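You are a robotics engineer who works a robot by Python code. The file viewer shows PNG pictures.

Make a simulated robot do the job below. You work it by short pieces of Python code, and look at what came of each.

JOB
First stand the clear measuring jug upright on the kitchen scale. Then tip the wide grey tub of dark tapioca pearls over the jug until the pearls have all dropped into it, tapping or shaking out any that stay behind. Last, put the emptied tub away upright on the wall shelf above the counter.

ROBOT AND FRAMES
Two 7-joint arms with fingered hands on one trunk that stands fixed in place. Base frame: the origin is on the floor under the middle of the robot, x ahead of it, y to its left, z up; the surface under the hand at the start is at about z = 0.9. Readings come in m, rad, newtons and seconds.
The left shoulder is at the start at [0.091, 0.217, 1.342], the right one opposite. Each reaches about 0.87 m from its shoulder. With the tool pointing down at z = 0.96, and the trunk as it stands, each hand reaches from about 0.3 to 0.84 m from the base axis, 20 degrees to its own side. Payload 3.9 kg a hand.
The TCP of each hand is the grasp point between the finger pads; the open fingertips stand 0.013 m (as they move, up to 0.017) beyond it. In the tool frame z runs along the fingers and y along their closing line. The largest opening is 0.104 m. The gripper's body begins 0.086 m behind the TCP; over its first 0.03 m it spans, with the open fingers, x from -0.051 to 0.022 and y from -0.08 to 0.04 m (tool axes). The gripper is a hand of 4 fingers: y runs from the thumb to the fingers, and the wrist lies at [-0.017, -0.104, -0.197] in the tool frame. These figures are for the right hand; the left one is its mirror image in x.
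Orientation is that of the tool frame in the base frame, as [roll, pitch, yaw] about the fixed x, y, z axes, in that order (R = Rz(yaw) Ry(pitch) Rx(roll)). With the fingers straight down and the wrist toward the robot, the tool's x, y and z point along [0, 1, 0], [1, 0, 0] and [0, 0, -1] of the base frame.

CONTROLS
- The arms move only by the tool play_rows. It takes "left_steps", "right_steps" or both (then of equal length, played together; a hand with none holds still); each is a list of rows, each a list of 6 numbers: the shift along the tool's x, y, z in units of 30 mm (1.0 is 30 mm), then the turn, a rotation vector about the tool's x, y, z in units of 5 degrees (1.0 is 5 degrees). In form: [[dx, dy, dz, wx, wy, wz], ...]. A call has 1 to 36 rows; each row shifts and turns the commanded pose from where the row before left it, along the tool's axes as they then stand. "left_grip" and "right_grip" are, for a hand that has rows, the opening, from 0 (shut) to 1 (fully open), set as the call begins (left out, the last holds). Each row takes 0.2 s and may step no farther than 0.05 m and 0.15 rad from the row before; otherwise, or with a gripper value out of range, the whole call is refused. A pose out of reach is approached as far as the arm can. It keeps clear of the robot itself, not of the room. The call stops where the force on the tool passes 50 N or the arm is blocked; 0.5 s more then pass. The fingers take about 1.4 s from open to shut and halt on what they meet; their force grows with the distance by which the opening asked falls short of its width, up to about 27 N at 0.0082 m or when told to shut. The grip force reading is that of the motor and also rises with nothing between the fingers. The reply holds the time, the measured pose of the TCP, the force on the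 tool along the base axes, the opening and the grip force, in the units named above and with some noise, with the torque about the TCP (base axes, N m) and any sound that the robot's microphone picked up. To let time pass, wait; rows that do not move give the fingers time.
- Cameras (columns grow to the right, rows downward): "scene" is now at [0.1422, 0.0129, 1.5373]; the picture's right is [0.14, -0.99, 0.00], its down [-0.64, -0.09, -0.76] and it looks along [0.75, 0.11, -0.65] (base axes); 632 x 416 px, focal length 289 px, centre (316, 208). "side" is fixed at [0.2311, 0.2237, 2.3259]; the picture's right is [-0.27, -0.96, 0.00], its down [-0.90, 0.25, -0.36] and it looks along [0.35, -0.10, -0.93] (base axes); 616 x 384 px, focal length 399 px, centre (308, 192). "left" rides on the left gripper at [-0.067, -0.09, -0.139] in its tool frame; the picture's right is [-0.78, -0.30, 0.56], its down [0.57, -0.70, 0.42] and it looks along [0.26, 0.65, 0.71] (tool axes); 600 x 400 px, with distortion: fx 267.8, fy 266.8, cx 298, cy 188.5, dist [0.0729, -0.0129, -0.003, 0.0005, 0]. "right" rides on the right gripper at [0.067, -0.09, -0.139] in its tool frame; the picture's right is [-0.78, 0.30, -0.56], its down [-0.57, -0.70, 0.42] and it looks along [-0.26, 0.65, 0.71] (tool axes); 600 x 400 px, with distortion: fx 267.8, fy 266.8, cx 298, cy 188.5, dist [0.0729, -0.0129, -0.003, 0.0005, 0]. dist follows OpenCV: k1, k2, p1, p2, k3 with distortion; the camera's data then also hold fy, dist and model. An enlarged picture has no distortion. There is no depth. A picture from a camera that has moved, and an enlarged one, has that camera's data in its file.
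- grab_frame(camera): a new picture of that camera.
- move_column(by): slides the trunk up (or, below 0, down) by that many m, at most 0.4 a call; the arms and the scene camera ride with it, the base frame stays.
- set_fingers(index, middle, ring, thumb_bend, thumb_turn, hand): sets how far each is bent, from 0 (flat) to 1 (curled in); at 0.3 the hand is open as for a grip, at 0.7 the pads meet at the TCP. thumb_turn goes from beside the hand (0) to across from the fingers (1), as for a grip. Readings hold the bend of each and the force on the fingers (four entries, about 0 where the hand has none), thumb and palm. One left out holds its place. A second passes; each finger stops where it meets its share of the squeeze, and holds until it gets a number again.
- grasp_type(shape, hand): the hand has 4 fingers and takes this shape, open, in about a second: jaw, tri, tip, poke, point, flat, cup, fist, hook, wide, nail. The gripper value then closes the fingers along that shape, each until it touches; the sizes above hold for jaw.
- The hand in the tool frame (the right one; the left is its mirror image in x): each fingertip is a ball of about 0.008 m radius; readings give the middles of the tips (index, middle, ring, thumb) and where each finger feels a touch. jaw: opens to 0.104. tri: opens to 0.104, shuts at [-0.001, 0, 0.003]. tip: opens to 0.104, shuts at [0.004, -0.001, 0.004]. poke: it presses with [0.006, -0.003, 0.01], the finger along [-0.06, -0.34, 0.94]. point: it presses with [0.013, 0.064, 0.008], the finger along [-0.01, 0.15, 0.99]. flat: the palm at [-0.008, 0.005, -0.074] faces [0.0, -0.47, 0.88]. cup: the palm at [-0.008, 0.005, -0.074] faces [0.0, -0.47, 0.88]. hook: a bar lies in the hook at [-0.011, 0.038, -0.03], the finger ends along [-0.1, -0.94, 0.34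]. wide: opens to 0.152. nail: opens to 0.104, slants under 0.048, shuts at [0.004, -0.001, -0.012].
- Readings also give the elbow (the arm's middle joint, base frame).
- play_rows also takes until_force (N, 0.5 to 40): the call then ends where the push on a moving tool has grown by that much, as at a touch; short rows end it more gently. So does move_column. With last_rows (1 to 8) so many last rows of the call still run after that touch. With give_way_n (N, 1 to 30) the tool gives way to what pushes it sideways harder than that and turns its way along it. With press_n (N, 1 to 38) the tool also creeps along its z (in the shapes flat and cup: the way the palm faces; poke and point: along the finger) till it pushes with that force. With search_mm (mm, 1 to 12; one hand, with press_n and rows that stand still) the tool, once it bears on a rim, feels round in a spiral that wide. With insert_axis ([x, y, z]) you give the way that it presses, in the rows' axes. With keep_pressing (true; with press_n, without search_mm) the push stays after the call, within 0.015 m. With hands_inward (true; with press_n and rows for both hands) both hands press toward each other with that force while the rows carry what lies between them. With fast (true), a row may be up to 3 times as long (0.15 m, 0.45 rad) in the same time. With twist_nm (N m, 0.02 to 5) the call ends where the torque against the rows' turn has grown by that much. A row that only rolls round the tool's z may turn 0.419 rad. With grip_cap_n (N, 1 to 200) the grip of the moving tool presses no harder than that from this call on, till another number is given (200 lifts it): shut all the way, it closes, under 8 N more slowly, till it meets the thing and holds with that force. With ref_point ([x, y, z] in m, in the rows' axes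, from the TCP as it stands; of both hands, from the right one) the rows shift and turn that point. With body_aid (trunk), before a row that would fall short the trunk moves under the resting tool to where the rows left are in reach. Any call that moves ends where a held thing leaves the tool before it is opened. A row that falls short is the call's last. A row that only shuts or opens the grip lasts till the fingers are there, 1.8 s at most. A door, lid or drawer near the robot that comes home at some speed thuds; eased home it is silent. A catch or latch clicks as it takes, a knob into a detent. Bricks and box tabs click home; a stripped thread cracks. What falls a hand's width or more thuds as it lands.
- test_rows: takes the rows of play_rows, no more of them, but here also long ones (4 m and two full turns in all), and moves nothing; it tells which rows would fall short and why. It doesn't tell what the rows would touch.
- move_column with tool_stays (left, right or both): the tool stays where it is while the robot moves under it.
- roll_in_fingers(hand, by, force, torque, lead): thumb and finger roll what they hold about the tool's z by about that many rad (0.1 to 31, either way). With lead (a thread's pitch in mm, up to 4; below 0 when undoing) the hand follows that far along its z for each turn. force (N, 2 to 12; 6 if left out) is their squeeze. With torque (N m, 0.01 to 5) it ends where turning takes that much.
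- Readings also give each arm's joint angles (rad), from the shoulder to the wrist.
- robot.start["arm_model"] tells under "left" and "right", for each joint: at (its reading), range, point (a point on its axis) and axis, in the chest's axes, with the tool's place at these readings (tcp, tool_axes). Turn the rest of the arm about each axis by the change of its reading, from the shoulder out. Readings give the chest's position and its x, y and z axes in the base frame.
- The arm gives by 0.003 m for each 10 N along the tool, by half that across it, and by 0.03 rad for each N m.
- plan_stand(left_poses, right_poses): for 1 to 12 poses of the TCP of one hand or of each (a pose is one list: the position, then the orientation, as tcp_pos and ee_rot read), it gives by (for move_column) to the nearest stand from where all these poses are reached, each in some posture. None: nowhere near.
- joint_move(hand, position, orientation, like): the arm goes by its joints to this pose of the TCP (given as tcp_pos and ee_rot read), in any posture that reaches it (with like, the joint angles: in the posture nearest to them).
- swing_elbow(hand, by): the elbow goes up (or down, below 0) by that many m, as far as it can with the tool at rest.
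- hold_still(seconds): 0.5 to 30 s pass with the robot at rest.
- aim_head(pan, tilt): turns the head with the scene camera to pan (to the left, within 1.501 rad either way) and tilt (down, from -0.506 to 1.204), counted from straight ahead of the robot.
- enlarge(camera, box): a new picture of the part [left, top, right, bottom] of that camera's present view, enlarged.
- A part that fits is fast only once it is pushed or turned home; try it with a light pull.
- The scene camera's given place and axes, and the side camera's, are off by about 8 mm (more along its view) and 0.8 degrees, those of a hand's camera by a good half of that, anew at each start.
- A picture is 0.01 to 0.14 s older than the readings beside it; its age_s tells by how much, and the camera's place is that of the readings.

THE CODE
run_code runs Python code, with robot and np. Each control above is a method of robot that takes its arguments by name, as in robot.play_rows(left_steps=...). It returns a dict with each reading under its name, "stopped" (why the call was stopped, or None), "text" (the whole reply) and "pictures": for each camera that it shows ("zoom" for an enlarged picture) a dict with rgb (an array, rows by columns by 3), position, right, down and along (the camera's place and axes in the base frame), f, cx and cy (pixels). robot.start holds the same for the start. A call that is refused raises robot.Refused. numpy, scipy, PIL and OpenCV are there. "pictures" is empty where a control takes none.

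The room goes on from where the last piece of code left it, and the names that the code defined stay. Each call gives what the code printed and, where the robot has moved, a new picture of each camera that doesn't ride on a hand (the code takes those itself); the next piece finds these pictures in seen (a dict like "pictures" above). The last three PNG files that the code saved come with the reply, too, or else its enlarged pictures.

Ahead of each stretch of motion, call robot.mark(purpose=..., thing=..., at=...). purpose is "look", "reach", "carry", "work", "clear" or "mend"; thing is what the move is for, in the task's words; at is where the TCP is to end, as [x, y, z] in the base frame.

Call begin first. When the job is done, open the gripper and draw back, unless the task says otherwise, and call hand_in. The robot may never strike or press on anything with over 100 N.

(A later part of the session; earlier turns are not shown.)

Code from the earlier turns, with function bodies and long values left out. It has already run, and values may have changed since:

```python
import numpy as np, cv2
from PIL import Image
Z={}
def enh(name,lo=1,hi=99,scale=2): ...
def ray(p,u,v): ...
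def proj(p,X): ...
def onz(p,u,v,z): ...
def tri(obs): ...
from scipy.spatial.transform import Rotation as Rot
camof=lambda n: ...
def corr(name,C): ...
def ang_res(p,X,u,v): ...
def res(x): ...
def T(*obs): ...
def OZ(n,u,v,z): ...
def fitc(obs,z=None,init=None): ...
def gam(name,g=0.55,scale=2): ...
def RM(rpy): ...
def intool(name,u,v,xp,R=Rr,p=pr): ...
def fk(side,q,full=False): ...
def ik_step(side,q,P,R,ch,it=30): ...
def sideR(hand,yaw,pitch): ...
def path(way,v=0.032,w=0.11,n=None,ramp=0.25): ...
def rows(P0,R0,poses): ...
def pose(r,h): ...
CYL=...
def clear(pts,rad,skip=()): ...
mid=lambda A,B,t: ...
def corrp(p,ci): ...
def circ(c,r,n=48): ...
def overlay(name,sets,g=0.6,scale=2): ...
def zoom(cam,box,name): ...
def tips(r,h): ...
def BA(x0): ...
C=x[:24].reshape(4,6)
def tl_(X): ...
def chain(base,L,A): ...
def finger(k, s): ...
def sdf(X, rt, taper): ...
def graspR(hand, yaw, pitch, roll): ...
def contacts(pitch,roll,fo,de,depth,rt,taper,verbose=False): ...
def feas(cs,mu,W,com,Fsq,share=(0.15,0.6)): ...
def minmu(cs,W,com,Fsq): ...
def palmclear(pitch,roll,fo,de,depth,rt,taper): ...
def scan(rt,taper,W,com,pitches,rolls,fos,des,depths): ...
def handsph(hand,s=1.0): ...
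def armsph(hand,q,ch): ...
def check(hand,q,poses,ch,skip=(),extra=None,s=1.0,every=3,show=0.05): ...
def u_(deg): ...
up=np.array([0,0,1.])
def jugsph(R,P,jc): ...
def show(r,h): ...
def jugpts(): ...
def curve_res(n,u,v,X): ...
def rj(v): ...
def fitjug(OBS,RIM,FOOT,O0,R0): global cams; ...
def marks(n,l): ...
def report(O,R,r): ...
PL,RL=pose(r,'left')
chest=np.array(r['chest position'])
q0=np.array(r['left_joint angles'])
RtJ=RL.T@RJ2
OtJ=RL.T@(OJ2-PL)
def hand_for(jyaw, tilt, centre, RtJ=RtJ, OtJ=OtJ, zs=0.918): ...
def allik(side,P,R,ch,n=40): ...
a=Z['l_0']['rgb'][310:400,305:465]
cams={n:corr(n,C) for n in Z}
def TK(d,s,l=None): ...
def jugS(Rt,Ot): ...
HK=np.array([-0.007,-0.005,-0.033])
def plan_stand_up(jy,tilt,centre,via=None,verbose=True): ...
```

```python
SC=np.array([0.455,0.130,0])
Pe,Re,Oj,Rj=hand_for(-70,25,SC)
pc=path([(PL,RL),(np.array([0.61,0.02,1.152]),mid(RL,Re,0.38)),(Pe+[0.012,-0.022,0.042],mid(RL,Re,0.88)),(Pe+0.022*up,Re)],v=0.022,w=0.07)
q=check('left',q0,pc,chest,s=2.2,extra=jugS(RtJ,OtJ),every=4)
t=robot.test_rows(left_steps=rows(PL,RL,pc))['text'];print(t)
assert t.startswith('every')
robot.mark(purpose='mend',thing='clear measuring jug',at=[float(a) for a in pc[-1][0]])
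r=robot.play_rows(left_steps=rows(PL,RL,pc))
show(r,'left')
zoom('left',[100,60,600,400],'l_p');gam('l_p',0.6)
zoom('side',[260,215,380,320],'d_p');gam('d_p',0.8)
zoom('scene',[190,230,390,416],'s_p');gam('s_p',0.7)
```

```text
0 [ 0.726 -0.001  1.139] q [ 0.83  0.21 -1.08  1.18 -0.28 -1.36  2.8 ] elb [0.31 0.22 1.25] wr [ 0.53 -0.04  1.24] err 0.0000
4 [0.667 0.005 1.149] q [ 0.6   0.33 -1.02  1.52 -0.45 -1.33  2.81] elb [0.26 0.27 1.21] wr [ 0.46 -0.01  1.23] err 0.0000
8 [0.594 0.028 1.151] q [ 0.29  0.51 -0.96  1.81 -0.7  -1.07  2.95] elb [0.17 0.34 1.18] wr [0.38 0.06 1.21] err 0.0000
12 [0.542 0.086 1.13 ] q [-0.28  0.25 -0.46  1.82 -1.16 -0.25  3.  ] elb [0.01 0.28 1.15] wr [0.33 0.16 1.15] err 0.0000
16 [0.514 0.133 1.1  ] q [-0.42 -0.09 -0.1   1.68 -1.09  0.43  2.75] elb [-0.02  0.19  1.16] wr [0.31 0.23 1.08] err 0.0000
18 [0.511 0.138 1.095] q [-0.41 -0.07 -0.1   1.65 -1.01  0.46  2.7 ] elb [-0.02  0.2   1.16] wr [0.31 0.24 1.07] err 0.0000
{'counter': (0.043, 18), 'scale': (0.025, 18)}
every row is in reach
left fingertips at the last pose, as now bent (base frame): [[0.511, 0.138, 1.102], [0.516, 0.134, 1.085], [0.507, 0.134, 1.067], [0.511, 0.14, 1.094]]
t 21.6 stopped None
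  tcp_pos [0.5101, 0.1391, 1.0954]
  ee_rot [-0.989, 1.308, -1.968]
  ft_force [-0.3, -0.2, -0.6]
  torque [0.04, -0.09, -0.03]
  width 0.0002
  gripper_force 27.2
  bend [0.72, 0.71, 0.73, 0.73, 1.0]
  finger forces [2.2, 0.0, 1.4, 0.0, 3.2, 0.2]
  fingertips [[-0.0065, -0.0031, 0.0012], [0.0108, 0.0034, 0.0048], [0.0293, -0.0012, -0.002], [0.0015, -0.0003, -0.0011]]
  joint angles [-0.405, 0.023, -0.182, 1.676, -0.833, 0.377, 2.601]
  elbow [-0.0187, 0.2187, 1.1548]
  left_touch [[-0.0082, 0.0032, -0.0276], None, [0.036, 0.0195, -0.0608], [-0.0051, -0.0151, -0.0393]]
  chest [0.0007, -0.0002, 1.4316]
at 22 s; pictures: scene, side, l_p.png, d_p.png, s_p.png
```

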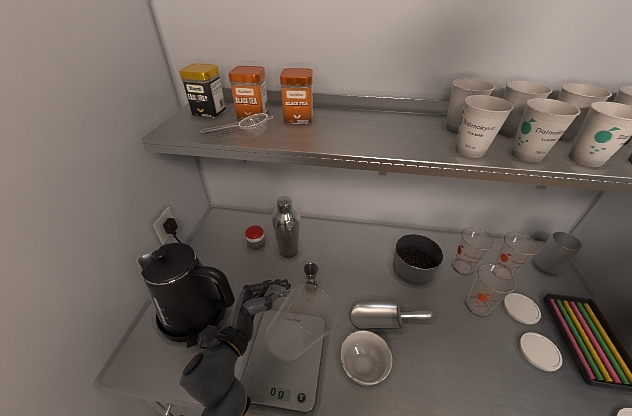

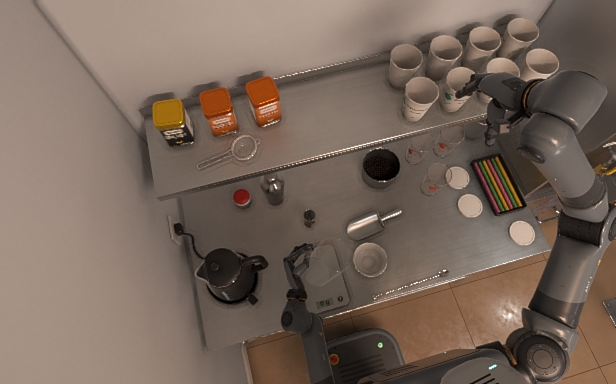

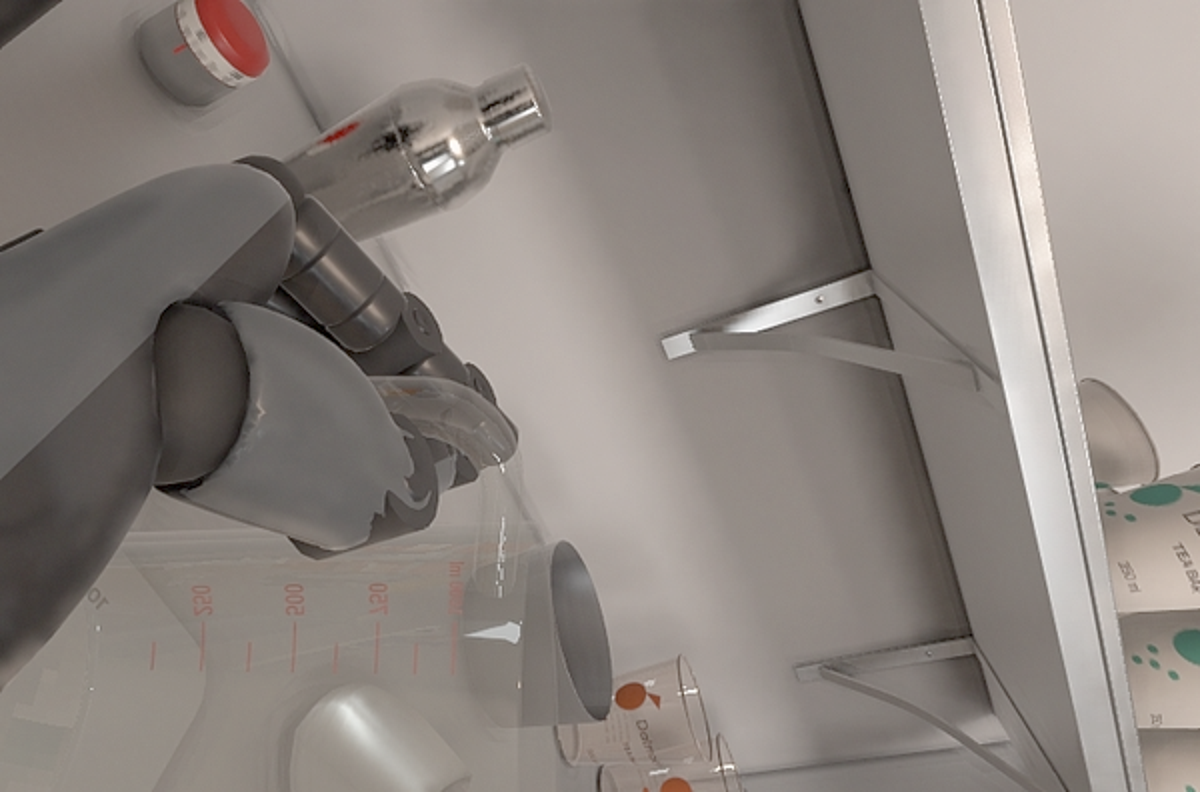

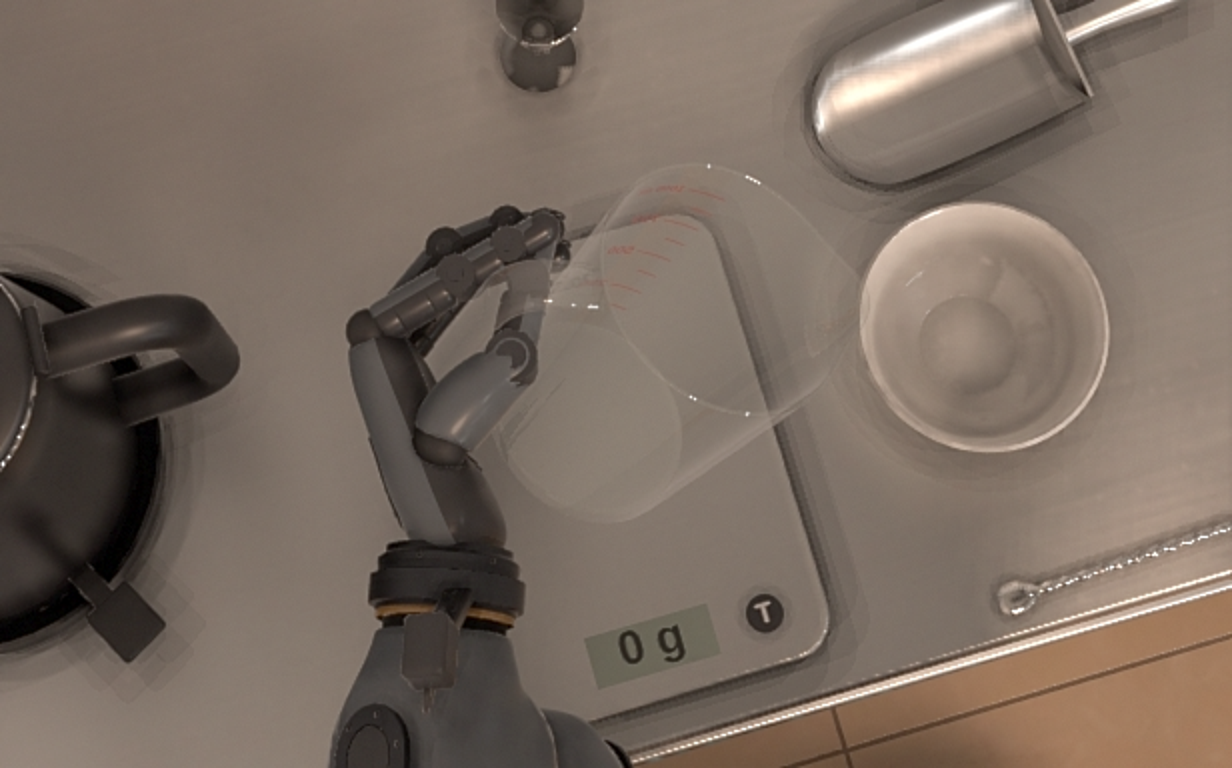

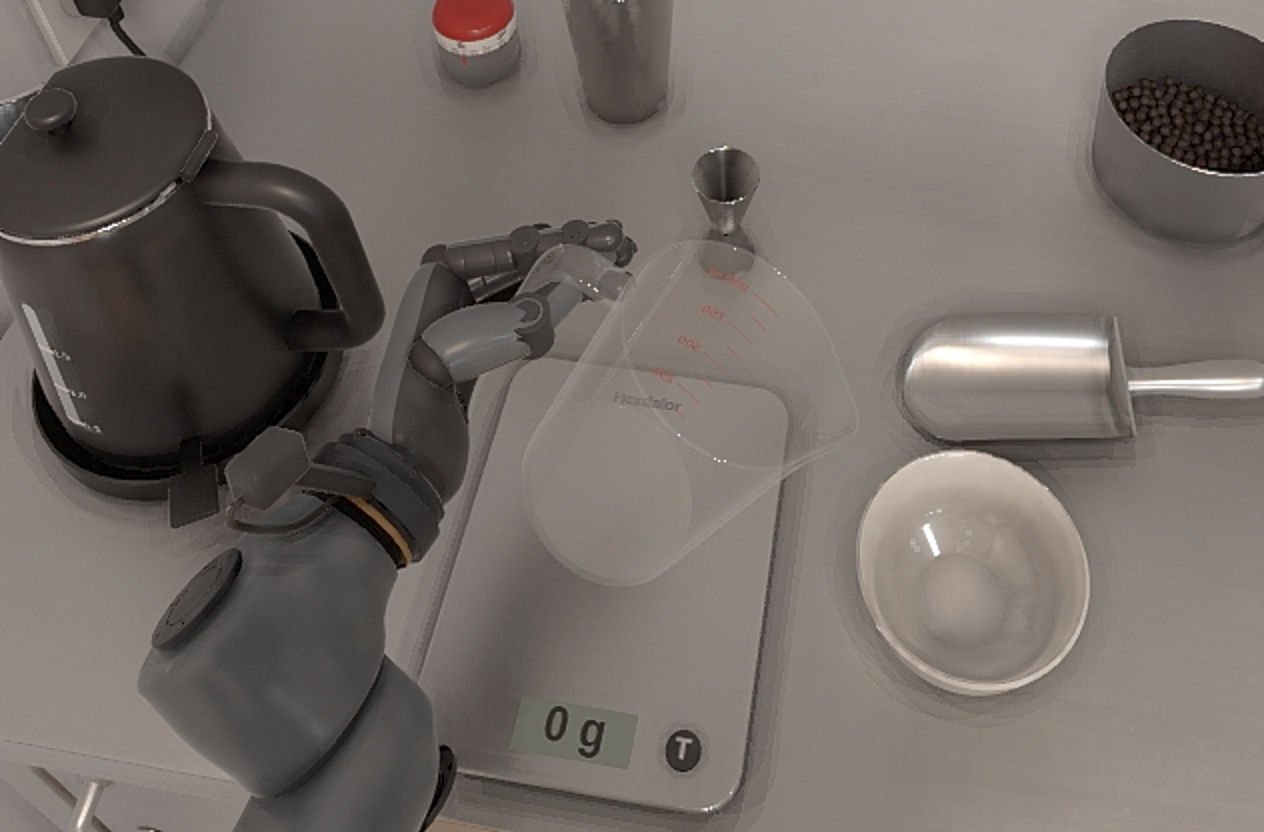

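```python
PL,RL=pose(r,'left')
OJ3,RJ3=fitjug(marks('l_p',[(457,624),(455,673),(378,622),(377,672),(295,621),(294,671),(203,622),(202,670)])+marks('s_p',[(753,295),(779,317),(729,323),(755,344),(704,352),(729,374),(677,385),(701,405)])+marks('d_p',[(688,190),(725,200),(661,220),(697,229),(637,252),(671,262)]),
  [('s_p',690,240),('s_p',622,320),('s_p',680,435),('s_p',745,468),('d_p',700,164),('d_p',600,260),('d_p',690,398),('d_p',748,413)],[('s_p',545,550),('s_p',620,586),('d_p',530,492),('d_p',610,522)],PL+RL@OtJ,RL@RtJ)
S=report(OJ3,RJ3,r)
overlay('s_p',S,0.8);overlay('d_p',S,0.8)
print('T now',T(('d_p',765,613),('s_p',683,750)))
```

```text
res [-0.8 -0.5 -0.6  0.6  0.4  0.2 -0.5  0.6 -0.2  0.7 -0.4  0.6 -0.5  0.6 -1.6  0.6  0.3 -1.7 -0.1 -1.  -0.1 -1.2 -1.  -0.4 -0.2 -0.5 -1.4 -0.9  0.4
 -0.9 -1.1 -0.4  0.6 -0.1 -0.1  0.6  1.5  0.2  0.5  0.7  0.5 -0.1 -0.2 -0.1  1.  -0.3  0.2  0.9  0.6  0.   0.1 -0.6  2.4  0.1  0.7 -0.2]
foot centre [0.4514 0.1354 0.9597] axis [ 0.1345 -0.453   0.8813] tilt 28.2 axis yaw -73.5 handle dir [0.2301 0.8794 0.4169]
lowest foot [0.4662 0.0914 0.9394]
handle in tool
 [[-0.004  -0.0308 -0.0029]
 [-0.0103 -0.0251 -0.0082]
 [-0.0167 -0.0195 -0.0134]
 [-0.0195 -0.0117 -0.0221]
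 [-0.0133 -0.0047 -0.0321]
 [ 0.0011  0.0015 -0.0429]
 [ 0.0169  0.0073 -0.0538]
 [ 0.0323  0.0135 -0.0649]
 [ 0.044   0.018  -0.0732]
 [ 0.0553  0.0229 -0.0818]]
jug axes in tool
 [[-0.6363 -0.1532 -0.7561]
 [ 0.5652 -0.7595 -0.3219]
 [-0.525  -0.6322  0.5699]]
touches in jug frame [array([ 0.0949, -0.0096,  0.1152]), None, array([ 0.0934, -0.0077,  0.0576]), array([0.0887, 0.0112, 0.1121])]
tips in jug frame
 [[ 0.0751 -0.0233  0.1324]
 [ 0.0659 -0.0331  0.1192]
 [ 0.0551 -0.0282  0.1028]
 [ 0.0728 -0.0252  0.1241]]
T now (array([0.3495, 0.077 , 0.9206]), [0.0002, 0.0002])
at 22 s; pictures: s_p.png, d_p.png
```

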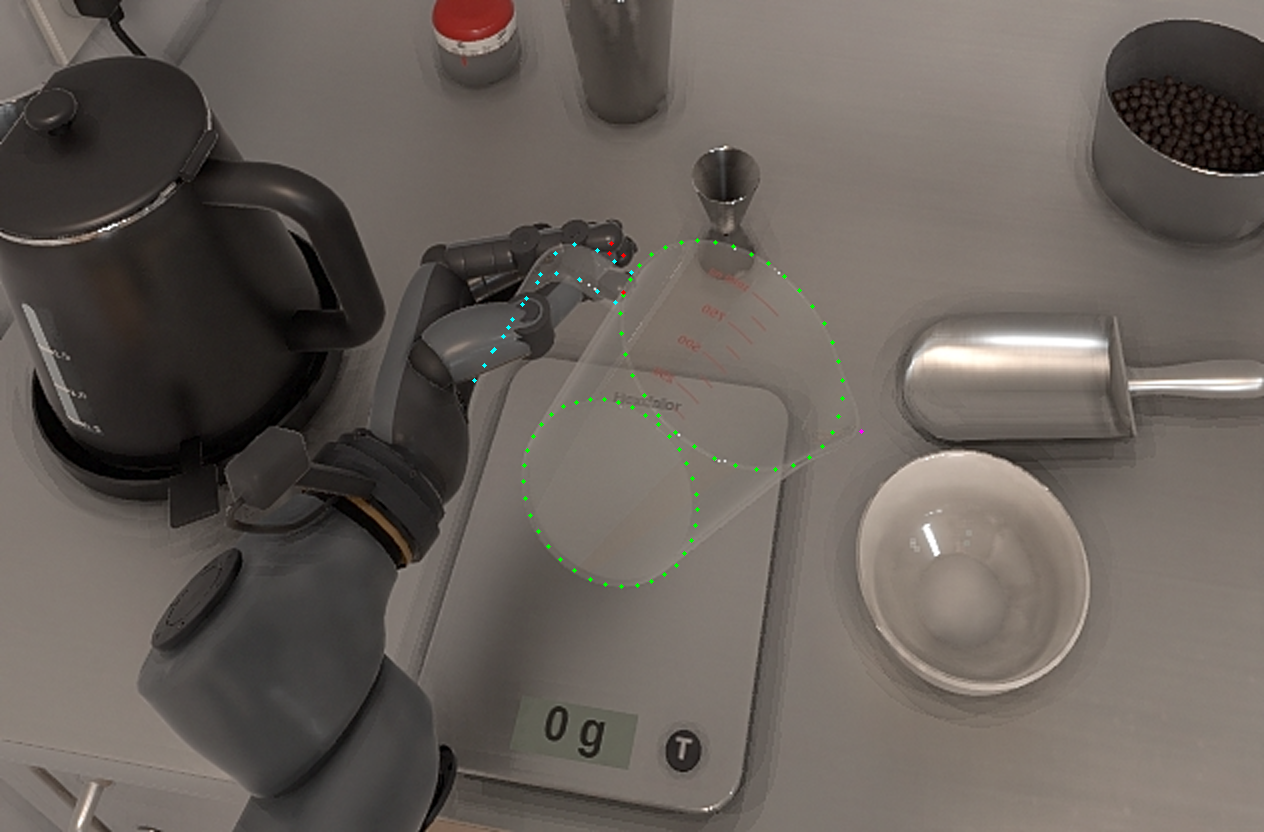

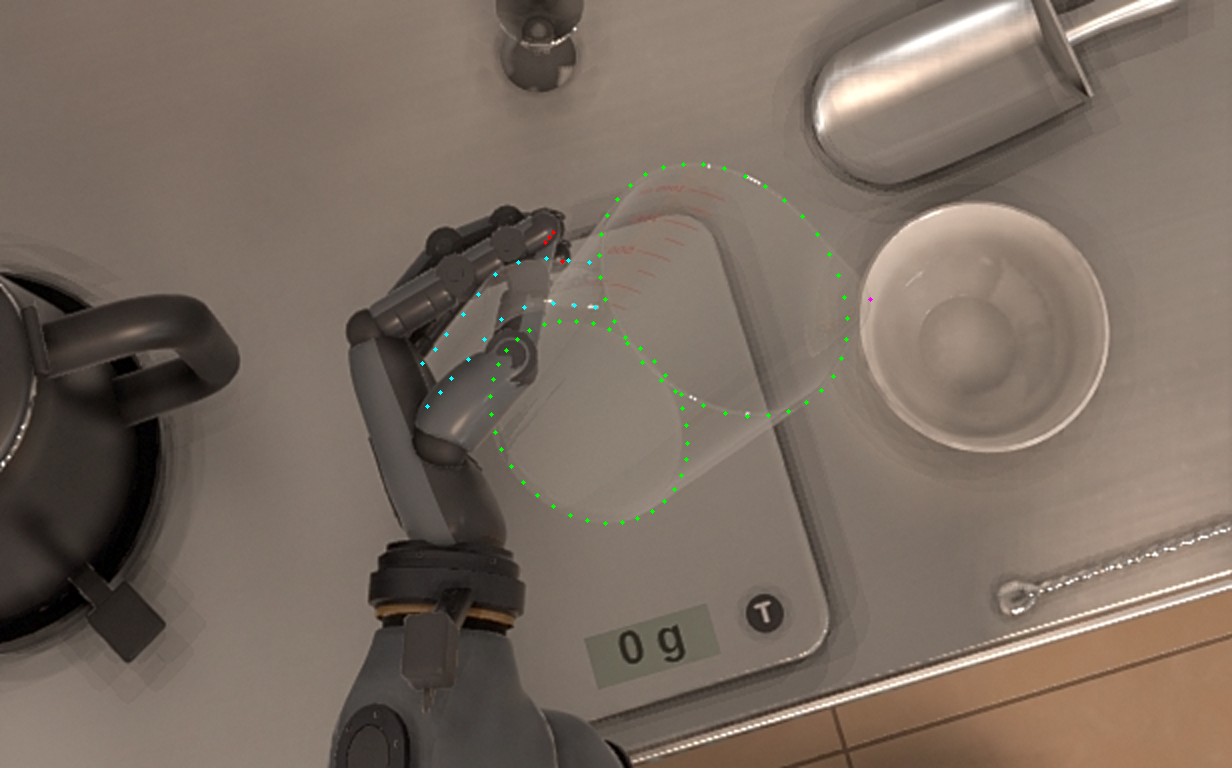

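```python
chest=np.array(r['chest position']);q0=np.array(r['left_joint angles'])
a=RJ3[:,2];lean=a-a[2]*up;lean/=np.linalg.norm(lean);axr=np.cross(up,lean);th=np.arccos(a[2])
low=OJ3+0.047*(lean*np.cos(th)-up*np.sin(th))
drop=np.array([0.001,-0.004,0.919-low[2]])
piv=low+drop
hook=OJ3+RJ3@np.array([0.080,0,0.118]);HK=RL.T@(hook-PL)
way=[(PL,RL)]
Rfin=Rot.from_rotvec(-axr*np.radians(4)).as_matrix()@RL
for t in np.linspace(0,1,5):
    hk=piv+Rot.from_rotvec(-axr*th*t).as_matrix()@(hook+drop-piv);R=mid(RL,Rfin,t)
    way.append((hk-R@HK,R))
print('final centre',piv-0.047*lean,[w[0] for w in way])
pa=path(way,v=0.008)
q=check('left',q0,pa,chest,s=2.2,every=5)
t=robot.test_rows(left_steps=rows(PL,RL,pa))['text'];print(t)
assert t.startswith('every')
robot.mark(purpose='carry',thing='clear measuring jug',at=[float(a) for a in pa[-1][0]])
r=robot.play_rows(left_steps=rows(PL,RL,pa)+[[0.0]*6]*2,until_force=6)
show(r,'left');print(r.get('left_mean force'))
zoom('left',[100,60,600,400],'l_q');gam('l_q',0.6)
zoom('side',[260,215,380,320],'d_q');gam('d_q',0.8)
zoom('scene',[190,250,370,416],'s_q');gam('s_q',0.7)
```

```text
final centre [0.4508 0.1367 0.919 ] [array([0.5101, 0.1391, 1.0954]), array([0.5111, 0.1351, 1.0769]), array([0.5056, 0.1535, 1.0701]), array([0.5005, 0.1709, 1.0611]), array([0.4957, 0.1871, 1.0499]), array([0.4913, 0.2019, 1.0367])]
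0 [0.51  0.139 1.094] q [-0.41  0.03 -0.19  1.68 -0.81  0.37  2.58] elb [-0.02  0.22  1.15] wr [0.31 0.24 1.07] err 0.0000
5 [0.509 0.144 1.073] q [-0.4   0.04 -0.19  1.62 -0.69  0.41  2.47] elb [-0.02  0.22  1.15] wr [0.31 0.24 1.05] err 0.0000
10 [0.498 0.179 1.056] q [-0.39  0.11 -0.17  1.56 -0.55  0.49  2.43] elb [-0.02  0.25  1.16] wr [0.3  0.28 1.03] err 0.0000
15 [0.491 0.201 1.037] q [-0.38  0.15 -0.17  1.49 -0.44  0.56  2.38] elb [-0.01  0.26  1.16] wr [0.29 0.3  1.01] err 0.0000
16 [0.491 0.202 1.037] q [-0.38  0.16 -0.17  1.49 -0.43  0.56  2.37] elb [-0.01  0.26  1.16] wr [0.29 0.3  1.  ] err 0.0000
{'kettleh': (0.027, 16), 'kettleh2': (0.044, 16), 'counter': (0.036, 15), 'scale': (0.037, 16)}
every row is in reach
left fingertips at the last pose, as now bent (base frame): [[0.492, 0.201, 1.043], [0.497, 0.196, 1.026], [0.489, 0.194, 1.009], [0.492, 0.203, 1.035]]
t 25.7 stopped stopped in row 13 (left hand): the held thing left the tool; the commanded pose is now the measured one
  tcp_pos [0.4978, 0.1861, 1.0511]
  ee_rot [-0.881, 1.268, -1.866]
  ft_force [-0.2, 0.5, -0.2]
  torque [0.0, -0.02, -0.02]
  width 0.0002
  gripper_force 20.5
  bend [0.72, 0.71, 0.72, 0.76, 1.0]
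  finger forces [0.0, 0.1, 0.1, 0.0, 0.3, 0.1]
  fingertips [[-0.0065, -0.0014, 0.0017], [0.0108, 0.0052, 0.0046], [0.0295, 0.0015, -0.0013], [0.0016, 0.0026, -0.0015]]
  joint angles [-0.384, 0.155, -0.201, 1.552, -0.443, 0.485, 2.367]
  elbow [-0.0181, 0.2591, 1.157]
  left_touch [None, None, None, [-0.009, -0.0213, -0.0334]]
  chest [0.0003, 0.0007, 1.4315]
None
at 26 s; pictures: scene, side, l_q.png, d_q.png, s_q.png
```

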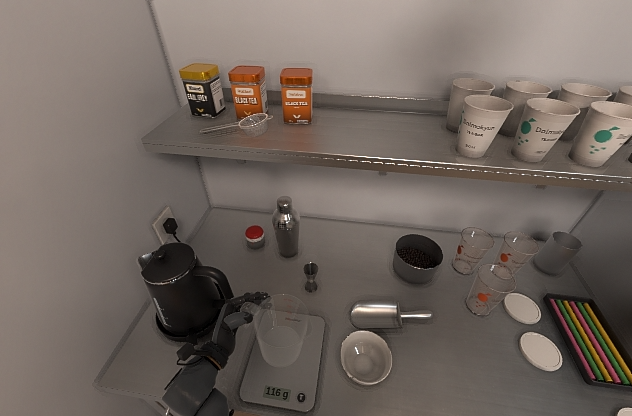

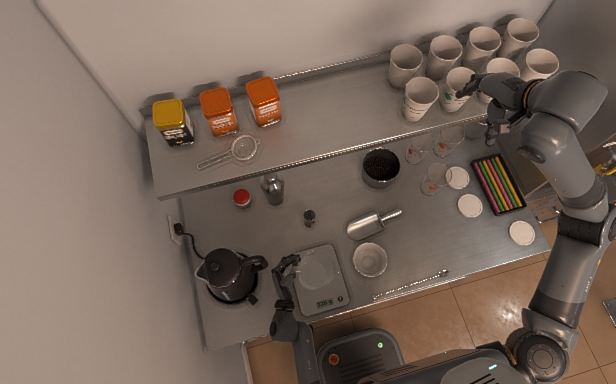

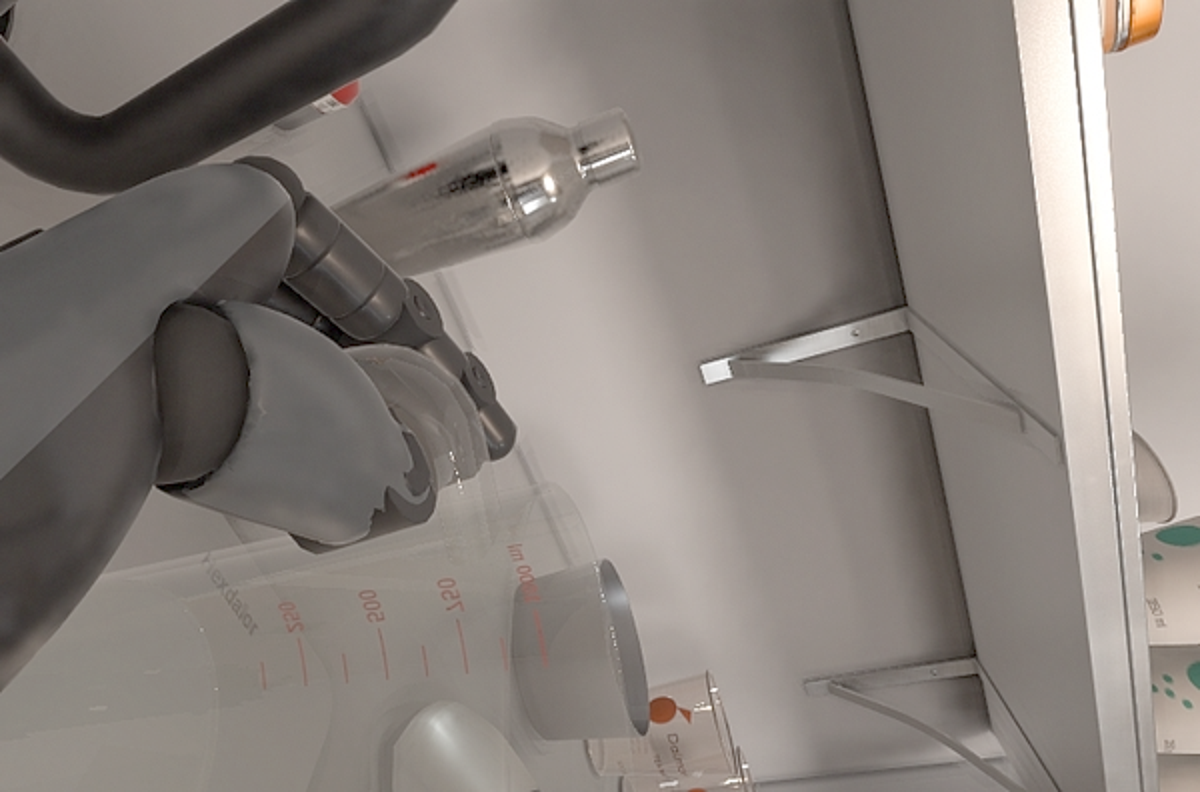

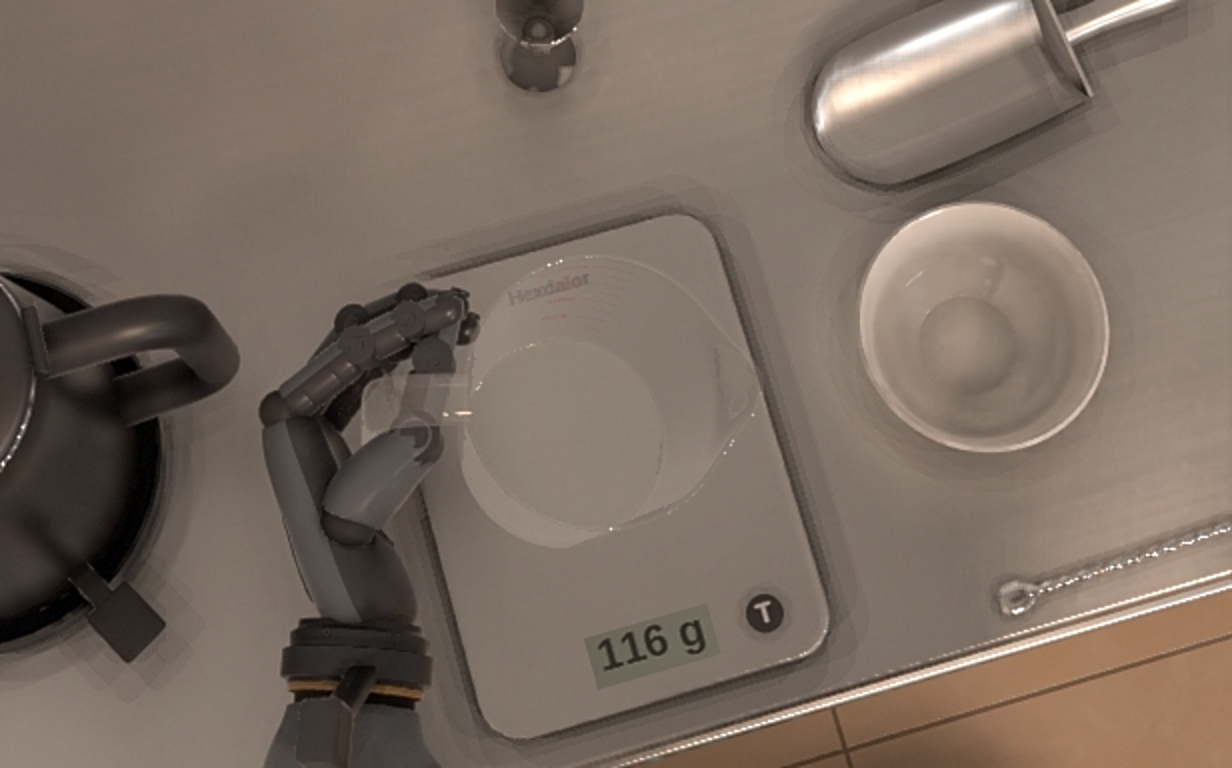

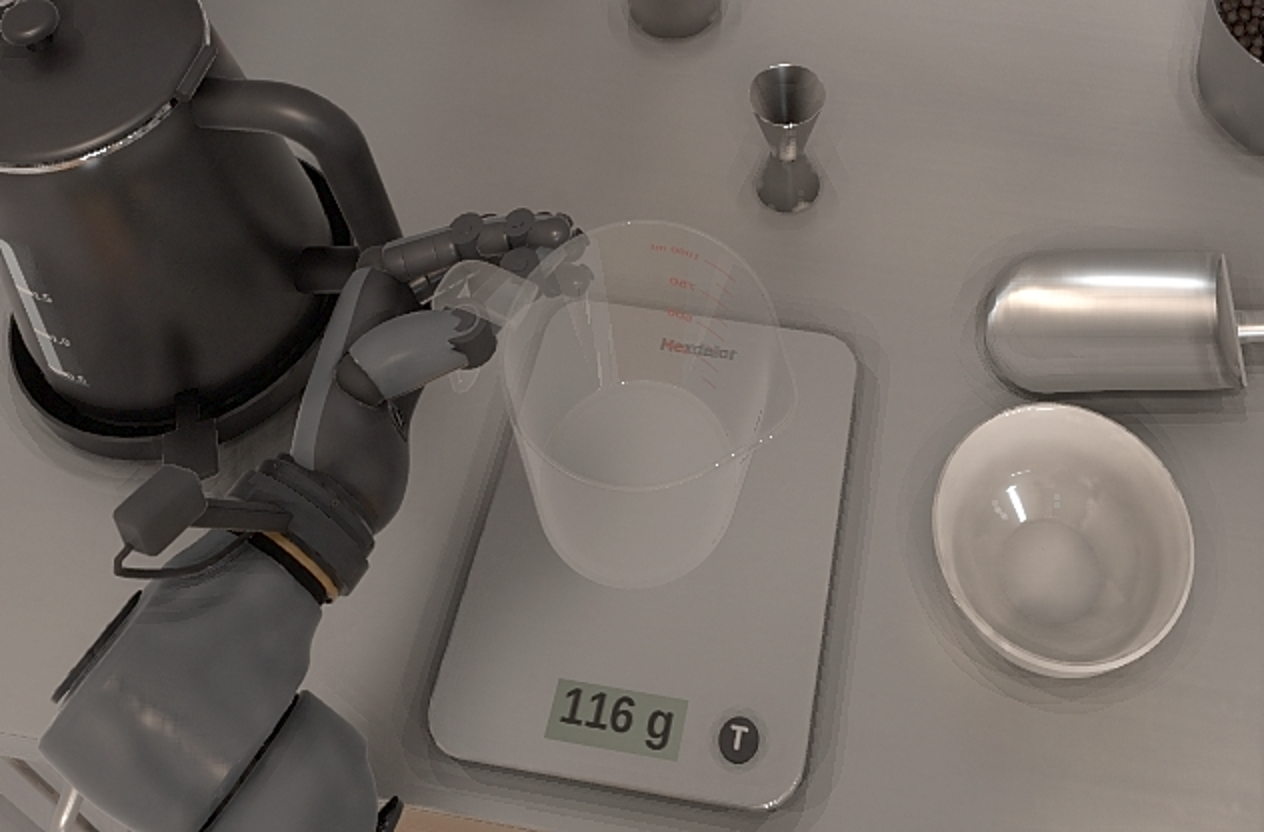

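```python
PL,RL=pose(r,'left')
OJ4,RJ4=fitjug(marks('l_q',[(540,610),(550,667),(458,619),(468,673),(380,628),(387,680),(301,638),(307,686)])+marks('s_q',[(706,260),(735,277),(701,290),(728,306),(697,320),(723,335)]),
  [('s_q',640,220),('s_q',503,350),('s_q',560,470),('s_q',640,489),('s_q',717,466),('d_q',600,255),('d_q',520,283),('d_q',465,400),('d_q',520,503),('d_q',610,529),('d_q',700,490)],[('s_q',570,567),('s_q',630,587),('s_q',700,560),('d_q',500,526),('d_q',560,548)],np.array([0.45,0.137,0.922]),np.c_[u_(75),u_(165),up])
S=report(OJ4,RJ4,r)
# thumb and finger hinges, from two views
for lab,obs in {'thumb mcp':[('d_q',417,437),('s_q',463,322)],'thumb cmc':[('d_q',350,522),('s_q',358,378)],'index mcp':[('d_q',277,405),('s_q',372,260)],'index pip':[('d_q',357,347),('s_q',467,226)],'index dip':[('d_q',410,320),('s_q',519,221)]}.items():
    X,e=T(*obs);print(lab,'tool',RL.T@(X-PL),'jug',RJ4.T@(X-OJ4),e)
overlay('s_q',S,0.8);overlay('d_q',S,0.8)
```

```text
res [-0.3  0.1 -0.   0.2  1.1 -0.   0.6  0.1  0.3  0.   0.8 -0.2 -0.9 -0.2 -1.  -0.1 -0.5 -0.4  0.   1.7 -0.8 -0.3  0.6  1.8 -0.8  0.2 -0.4  2.2  0.6
 -0.3  1.  -0.2  0.4  0.5 -0.7  0.4  0.8 -0.4  0.3  1.4  0.2 -0.4  0.3  0.1]
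foot centre [0.4515 0.1468 0.9235] axis [-0.0403 -0.1012  0.994 ] tilt 6.3 axis yaw -111.7 handle dir [0.2249 0.9684 0.1077]
lowest foot [0.4316 0.1002 0.922 ]
handle in tool
 [[-0.0124 -0.0324 -0.0226]
 [-0.0164 -0.0258 -0.0289]
 [-0.0204 -0.0192 -0.0353]
 [-0.0198 -0.0104 -0.0434]
 [-0.0103 -0.0029 -0.0499]
 [ 0.0071  0.0031 -0.0546]
 [ 0.0258  0.0087 -0.0589]
 [ 0.0444  0.0146 -0.0635]
 [ 0.0583  0.019  -0.0669]
 [ 0.0721  0.0237 -0.0706]]
jug axes in tool
 [[-0.3986  0.0349 -0.9165]
 [ 0.6632 -0.6792 -0.3143]
 [-0.6335 -0.7331  0.2476]]
touches in jug frame [None, None, None, array([0.0729, 0.0005, 0.1277])]
tips in jug frame
 [[ 0.0628 -0.0387  0.1278]
 [ 0.0585 -0.0447  0.1106]
 [ 0.0523 -0.0372  0.0932]
 [ 0.0643 -0.0388  0.1183]]
thumb mcp tool [-0.0116 -0.0272 -0.0483] jug [0.0794 0.0153 0.1282] [0.0003, 0.0003]
thumb cmc tool [-0.0133 -0.0281 -0.0953] jug [0.1092 0.0503 0.1184] [0.0015, 0.0015]
index mcp tool [-0.017   0.0314 -0.0783] jug [ 0.1394 -0.0027  0.1073] [0.0014, 0.0014]
index pip tool [-0.02    0.0177 -0.0343] jug [ 0.1036 -0.0258  0.1253] [0.0007, 0.0007]
index dip tool [-0.0175  0.0069 -0.0112] jug [ 0.0809 -0.0352  0.1321] [0.0001, 0.0001]
at 26 s; pictures: s_q.png, d_q.png
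```

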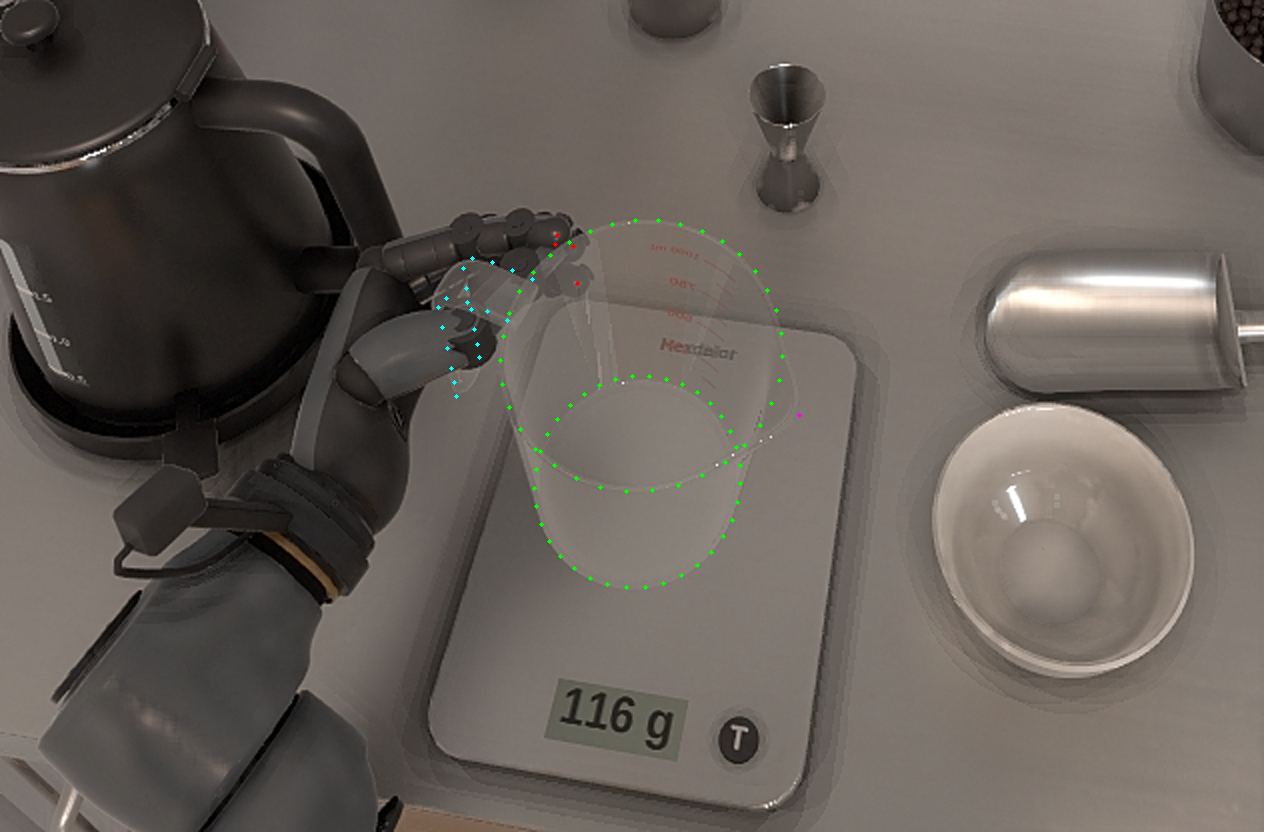

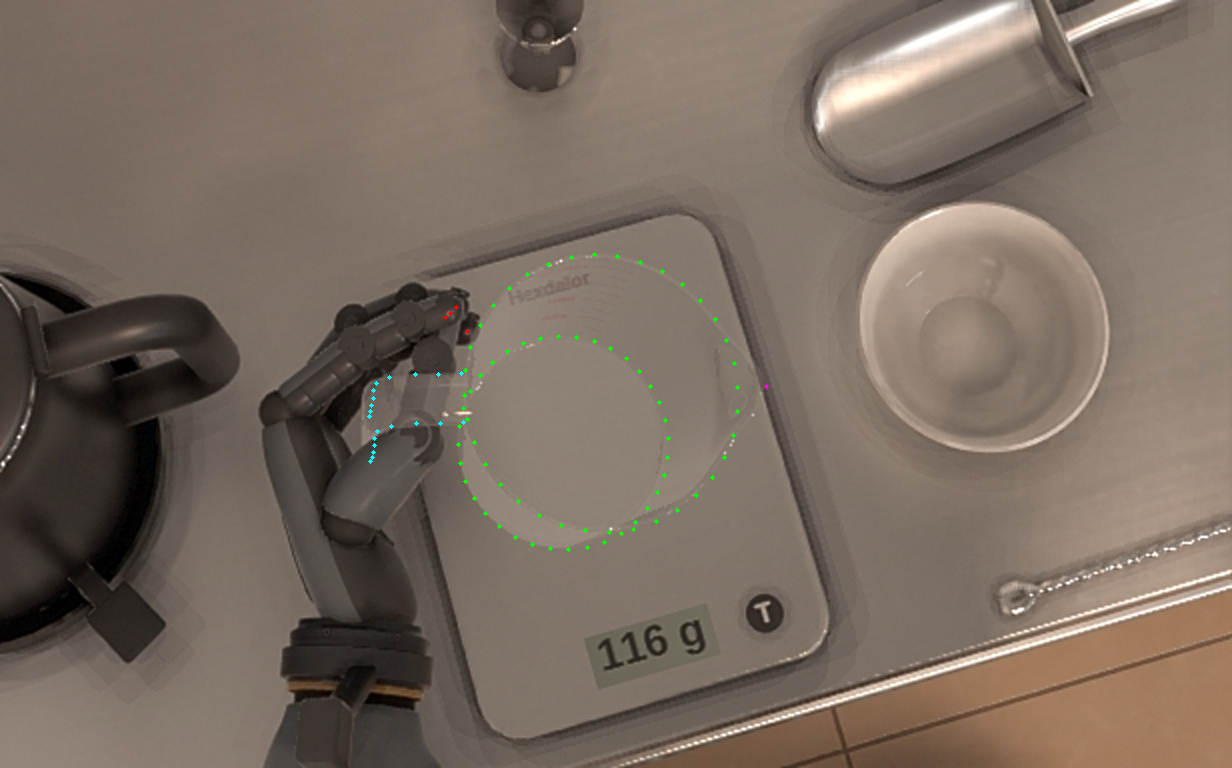

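```python
FB=np.array([0.15,0.3,0.55,0.75])
FC=np.array([[(0.027,-0.080),(0.066,-0.051),(0.079,-0.029),(0.082,-0.014)],[(0.027,-0.080),(0.052,-0.038),(0.058,-0.012),(0.059,0.003)],[(0.027,-0.080),(0.034,-0.033),(0.031,-0.008),(0.0275,0.007)],[(0.027,-0.080),(0.0177,-0.034),(0.007,-0.011),(-0.001,0.002)]])
TB=np.array([0,0.3,0.55,0.76,0.85])
TC=np.array([[(-0.024,-0.091),(-0.046,-0.047),(-0.066,-0.025),(-0.085,-0.014)],[(-0.024,-0.091),(-0.040,-0.044),(-0.052,-0.017),(-0.060,0.002)],[(-0.024,-0.091),(-0.034,-0.045),(-0.032,-0.016),(-0.029,0.005)],[(-0.024,-0.091),(-0.027,-0.047),(-0.013,-0.02),(0.0026,-0.0015)],[(-0.024,-0.091),(-0.024,-0.047),(-0.007,-0.022),(0.010,-0.008)]])
def hand2(hand,b):
    S=[];t=np.linspace(0,3,13)
    for k in range(4):
        B,CC=(FB,FC) if k<3 else (TB,TC)
        c=np.array([[np.interp(b[k],B,CC[:,i,j]) for j in range(2)] for i in range(4)])
        if k==2:c=c+[0,-0.004]
        xs=np.linspace([0.010,-0.013,-0.037,0][k],[0.010,-0.011,-0.033,0][k],4);rr=[0.011,0.0095,0.0085,0.008] if k<3 else [0.017,0.012,0.0095,0.008]
        S.append(np.c_[np.interp(t,range(4),xs),np.interp(t,range(4),c[:,0]),np.interp(t,range(4),c[:,1]),np.interp(t,range(4),rr)])
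    S.append(np.array([(x,y,z,0.016) for x in(0.006,-0.014,-0.034) for y,z in[(0.02,-0.088),(0.0,-0.1),(-0.025,-0.113)]]+[(-0.017,-0.06,-0.14,0.038),(-0.017,-0.104,-0.197,0.055),(0.067,-0.09,-0.147,0.022)]))
    if hand=='left':
        for s in S:s[:,0]*=-1
    return S
a=RJ4[:,2];lean=a-a[2]*up;lean/=np.linalg.norm(lean);axr=np.cross(up,lean);th=np.arccos(a[2])
piv=OJ4+0.046*(lean*np.cos(th)-up*np.sin(th));Rf=Rot.from_rotvec(-axr*th).as_matrix()
OJ5=piv+Rf@(OJ4-piv);RJ5=Rf@RJ4;print('flat',OJ5,np.degrees(np.arctan2(RJ5[1,0],RJ5[0,0])))
hook=OJ4+RJ4@np.array([0.074,0,0.120]);d1=piv+Rf@(hook-piv)-hook;print('hook shift',d1)
cl=np.array([(0.058,0.137),(0.08,0.137),(0.0907,0.1317),(0.096,0.119),(0.096,0.10),(0.094,0.03)]);tt=np.linspace(0,5,80)
HS=np.array([[x_,y_,z_] for y_ in(-0.007,0,0.007) for x_,z_ in zip(np.interp(tt,range(6),cl[:,0]),np.interp(tt,range(6),cl[:,1]))])
def jugclear(P,R,b):
    out=[]
    for s in hand2('left',b):
        W=s[:,:3]@R.T+P;X=(W-OJ5)@RJ5
        dh=(np.linalg.norm(X[:,None]-HS[None],axis=2).min(1)-0.004-s[:,3]).min()
        dw=(sdf(X-[0,0,0.1443],0.0597,0.065)[0]-s[:,3]).min()
        dk=min(v for k,v in clear(W,s[:,3]).items())
        out.append('%3d/%3d/%3d'%(dh*1000,dw*1000,dk*1000))
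    return ' | '.join(out)
P1=PL+d1+[0,0,-0.009]+0.001*RJ5[:,0]
print('closed',jugclear(P1,RL,(0.72,0.71,0.72,0.76)))
for b in[(0.3,0.25,0.2,0.76),(0.35,0.3,0.25,0.76)]:
    print(b)
    for d in np.arange(0,0.11,0.015):
        P=P1+d*RJ5[:,1]+(0.22*d)*RJ5[:,0];print(' %.3f'%d,jugclear(P,RL,b))
```

```text
flat [0.4516 0.147  0.9185] 76.87604484031243
hook shift [ 0.0051  0.0128 -0.0123]
closed   6/ 12/ 15 |   2/ 10/ 19 |  -3/  5/ 25 |   2/  1/ 62 |  10/ 53/ 19
(0.3, 0.25, 0.2, 0.76)
 0.000  24/ 66/  5 |  19/ 63/  9 |  16/ 61/  8 |   2/  1/ 62 |  10/ 53/ 19
 0.015  25/ 61/  6 |  22/ 65/  7 |  20/ 65/  5 |   8/  3/ 69 |  19/ 60/ 31
 0.030  24/ 57/  7 |  24/ 61/  8 |  25/ 66/  7 |   9/  7/ 69 |  31/ 67/ 45
 0.045  20/ 54/ 12 |  22/ 59/ 11 |  26/ 65/  9 |   8/ 10/ 70 |  44/ 76/ 41
 0.060  14/ 54/ 17 |  17/ 58/ 15 |  21/ 65/ 13 |  10/ 16/ 75 |  58/ 85/ 37
 0.075  13/ 56/ 24 |  16/ 60/ 22 |  22/ 67/ 19 |  20/ 24/ 81 |  73/ 96/ 35
 0.090  16/ 59/ 32 |  20/ 63/ 29 |  26/ 70/ 28 |  33/ 34/ 87 |  88/107/ 36
 0.105  24/ 64/ 42 |  27/ 68/ 40 |  33/ 76/ 30 |  47/ 45/ 92 | 103/118/ 40
(0.35, 0.3, 0.25, 0.76)
 0.000  23/ 60/  7 |  18/ 61/ 12 |  15/ 60/ 13 |   2/  1/ 62 |  10/ 53/ 19
 0.015  22/ 55/  9 |  19/ 57/ 12 |  18/ 61/ 11 |   8/  3/ 69 |  19/ 60/ 31
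 0.030  20/ 51/ 11 |  18/ 52/ 13 |  20/ 57/ 13 |   9/  7/ 69 |  31/ 67/ 45
 0.045  14/ 49/ 16 |  14/ 50/ 18 |  18/ 55/ 16 |   8/ 10/ 70 |  44/ 76/ 41
 0.060   8/ 49/ 22 |   9/ 49/ 23 |  12/ 55/ 20 |  10/ 16/ 75 |  58/ 85/ 37
 0.075   8/ 51/ 30 |   7/ 51/ 29 |  13/ 57/ 27 |  20/ 24/ 81 |  73/ 96/ 35
 0.090  12/ 55/ 38 |  11/ 54/ 36 |  17/ 61/ 34 |  33/ 34/ 87 |  88/107/ 36
 0.105  22/ 60/ 47 |  19/ 60/ 45 |  25/ 67/ 34 |  47/ 45/ 92 | 103/118/ 40
at 26 s; pictures: none, as the robot has not moved
```

```python
bo=(0.36,0.32,0.27,0.76)
for d in np.arange(0,0.11,0.015):
    P=P1+d*RJ5[:,1]+(0.22*d+0.2*max(0,d-0.04))*RJ5[:,0];print(' %.3f'%d,jugclear(P,RL,bo))
robot.mark(purpose='clear',thing='clear measuring jug',at=[float(a) for a in P1])
r=robot.set_fingers(index=0.36,middle=0.32,ring=0.27,hand='left')
show(r,'left')
PL,RL=pose(r,'left')
pa=path([(PL,RL),(P1,RL)],v=0.006)
r=robot.play_rows(left_steps=rows(PL,RL,pa),until_force=4)
show(r,'left')
zoom('side',[260,215,380,320],'d_r');gam('d_r',0.8)
zoom('scene',[190,250,370,416],'s_r');gam('s_r',0.7)
```

```text
0.000  22/ 59/  7 |  17/ 60/ 12 |  15/ 60/ 15 |   2/  1/ 62 |  10/ 53/ 19
 0.015  21/ 53/  9 |  18/ 54/ 13 |  17/ 58/ 14 |   8/  3/ 69 |  19/ 60/ 31
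 0.030  19/ 49/ 11 |  17/ 50/ 15 |  17/ 54/ 15 |   9/  7/ 69 |  31/ 67/ 45
 0.045  14/ 48/ 16 |  13/ 48/ 19 |  15/ 53/ 18 |   7/ 11/ 69 |  45/ 77/ 40
 0.060  10/ 51/ 20 |   9/ 51/ 21 |  12/ 56/ 20 |   7/ 20/ 71 |  61/ 89/ 34
 0.075  14/ 57/ 26 |  12/ 56/ 26 |  16/ 61/ 24 |  17/ 30/ 76 |  77/102/ 30
 0.090  21/ 64/ 32 |  19/ 62/ 32 |  23/ 68/ 28 |  32/ 42/ 81 |  93/115/ 29
 0.105  32/ 72/ 42 |  29/ 71/ 41 |  34/ 76/ 26 |  47/ 55/ 86 | 109/129/ 32
t 27.0 stopped None
  tcp_pos [0.4979, 0.1859, 1.051]
  ee_rot [-0.881, 1.268, -1.866]
  ft_force [0.1, -0.8, -0.9]
  torque [-0.01, -0.03, 0.01]
  width 0.0084
  gripper_force 0.3
  bend [0.48, 0.44, 0.41, 0.79, 1.0]
  finger forces [0.0, 0.1, 0.0, 0.0, 0.9, 0.0]
  fingertips [[-0.0094, 0.0325, 0.007], [0.0107, 0.0403, 0.0076], [0.0332, 0.0425, 0.0055], [-0.0035, 0.0164, -0.0078]]
  joint angles [-0.382, 0.155, -0.201, 1.552, -0.443, 0.487, 2.367]
  elbow [-0.0181, 0.2591, 1.157]
  left_touch [None, None, None, [-0.0111, -0.0146, -0.0332]]
  chest [0.0004, 0.0008, 1.4315]
t 28.7 stopped None
  tcp_pos [0.5027, 0.2001, 1.03]
  ee_rot [-0.881, 1.268, -1.866]
  ft_force [-0.5, 0.5, -0.2]
  torque [-0.02, 0.0, 0.01]
  width 0.0228
  gripper_force 0.0
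  bend [0.36, 0.32, 0.27, 0.88, 1.0]
  finger forces [0.1, 0.1, 0.0, 0.0, 0.0, 0.0]
  fingertips [[-0.012, 0.0525, 0.005], [0.0112, 0.058, 0.0047], [0.0353, 0.0633, -0.0014], [-0.0035, 0.0164, -0.0078]]
  joint angles [-0.333, 0.183, -0.199, 1.452, -0.361, 0.538, 2.316]
  elbow [-0.0034, 0.2668, 1.1579]
  chest [0.0003, 0.001, 1.4321]
at 29 s; pictures: scene, side, d_r.png, s_r.png
```

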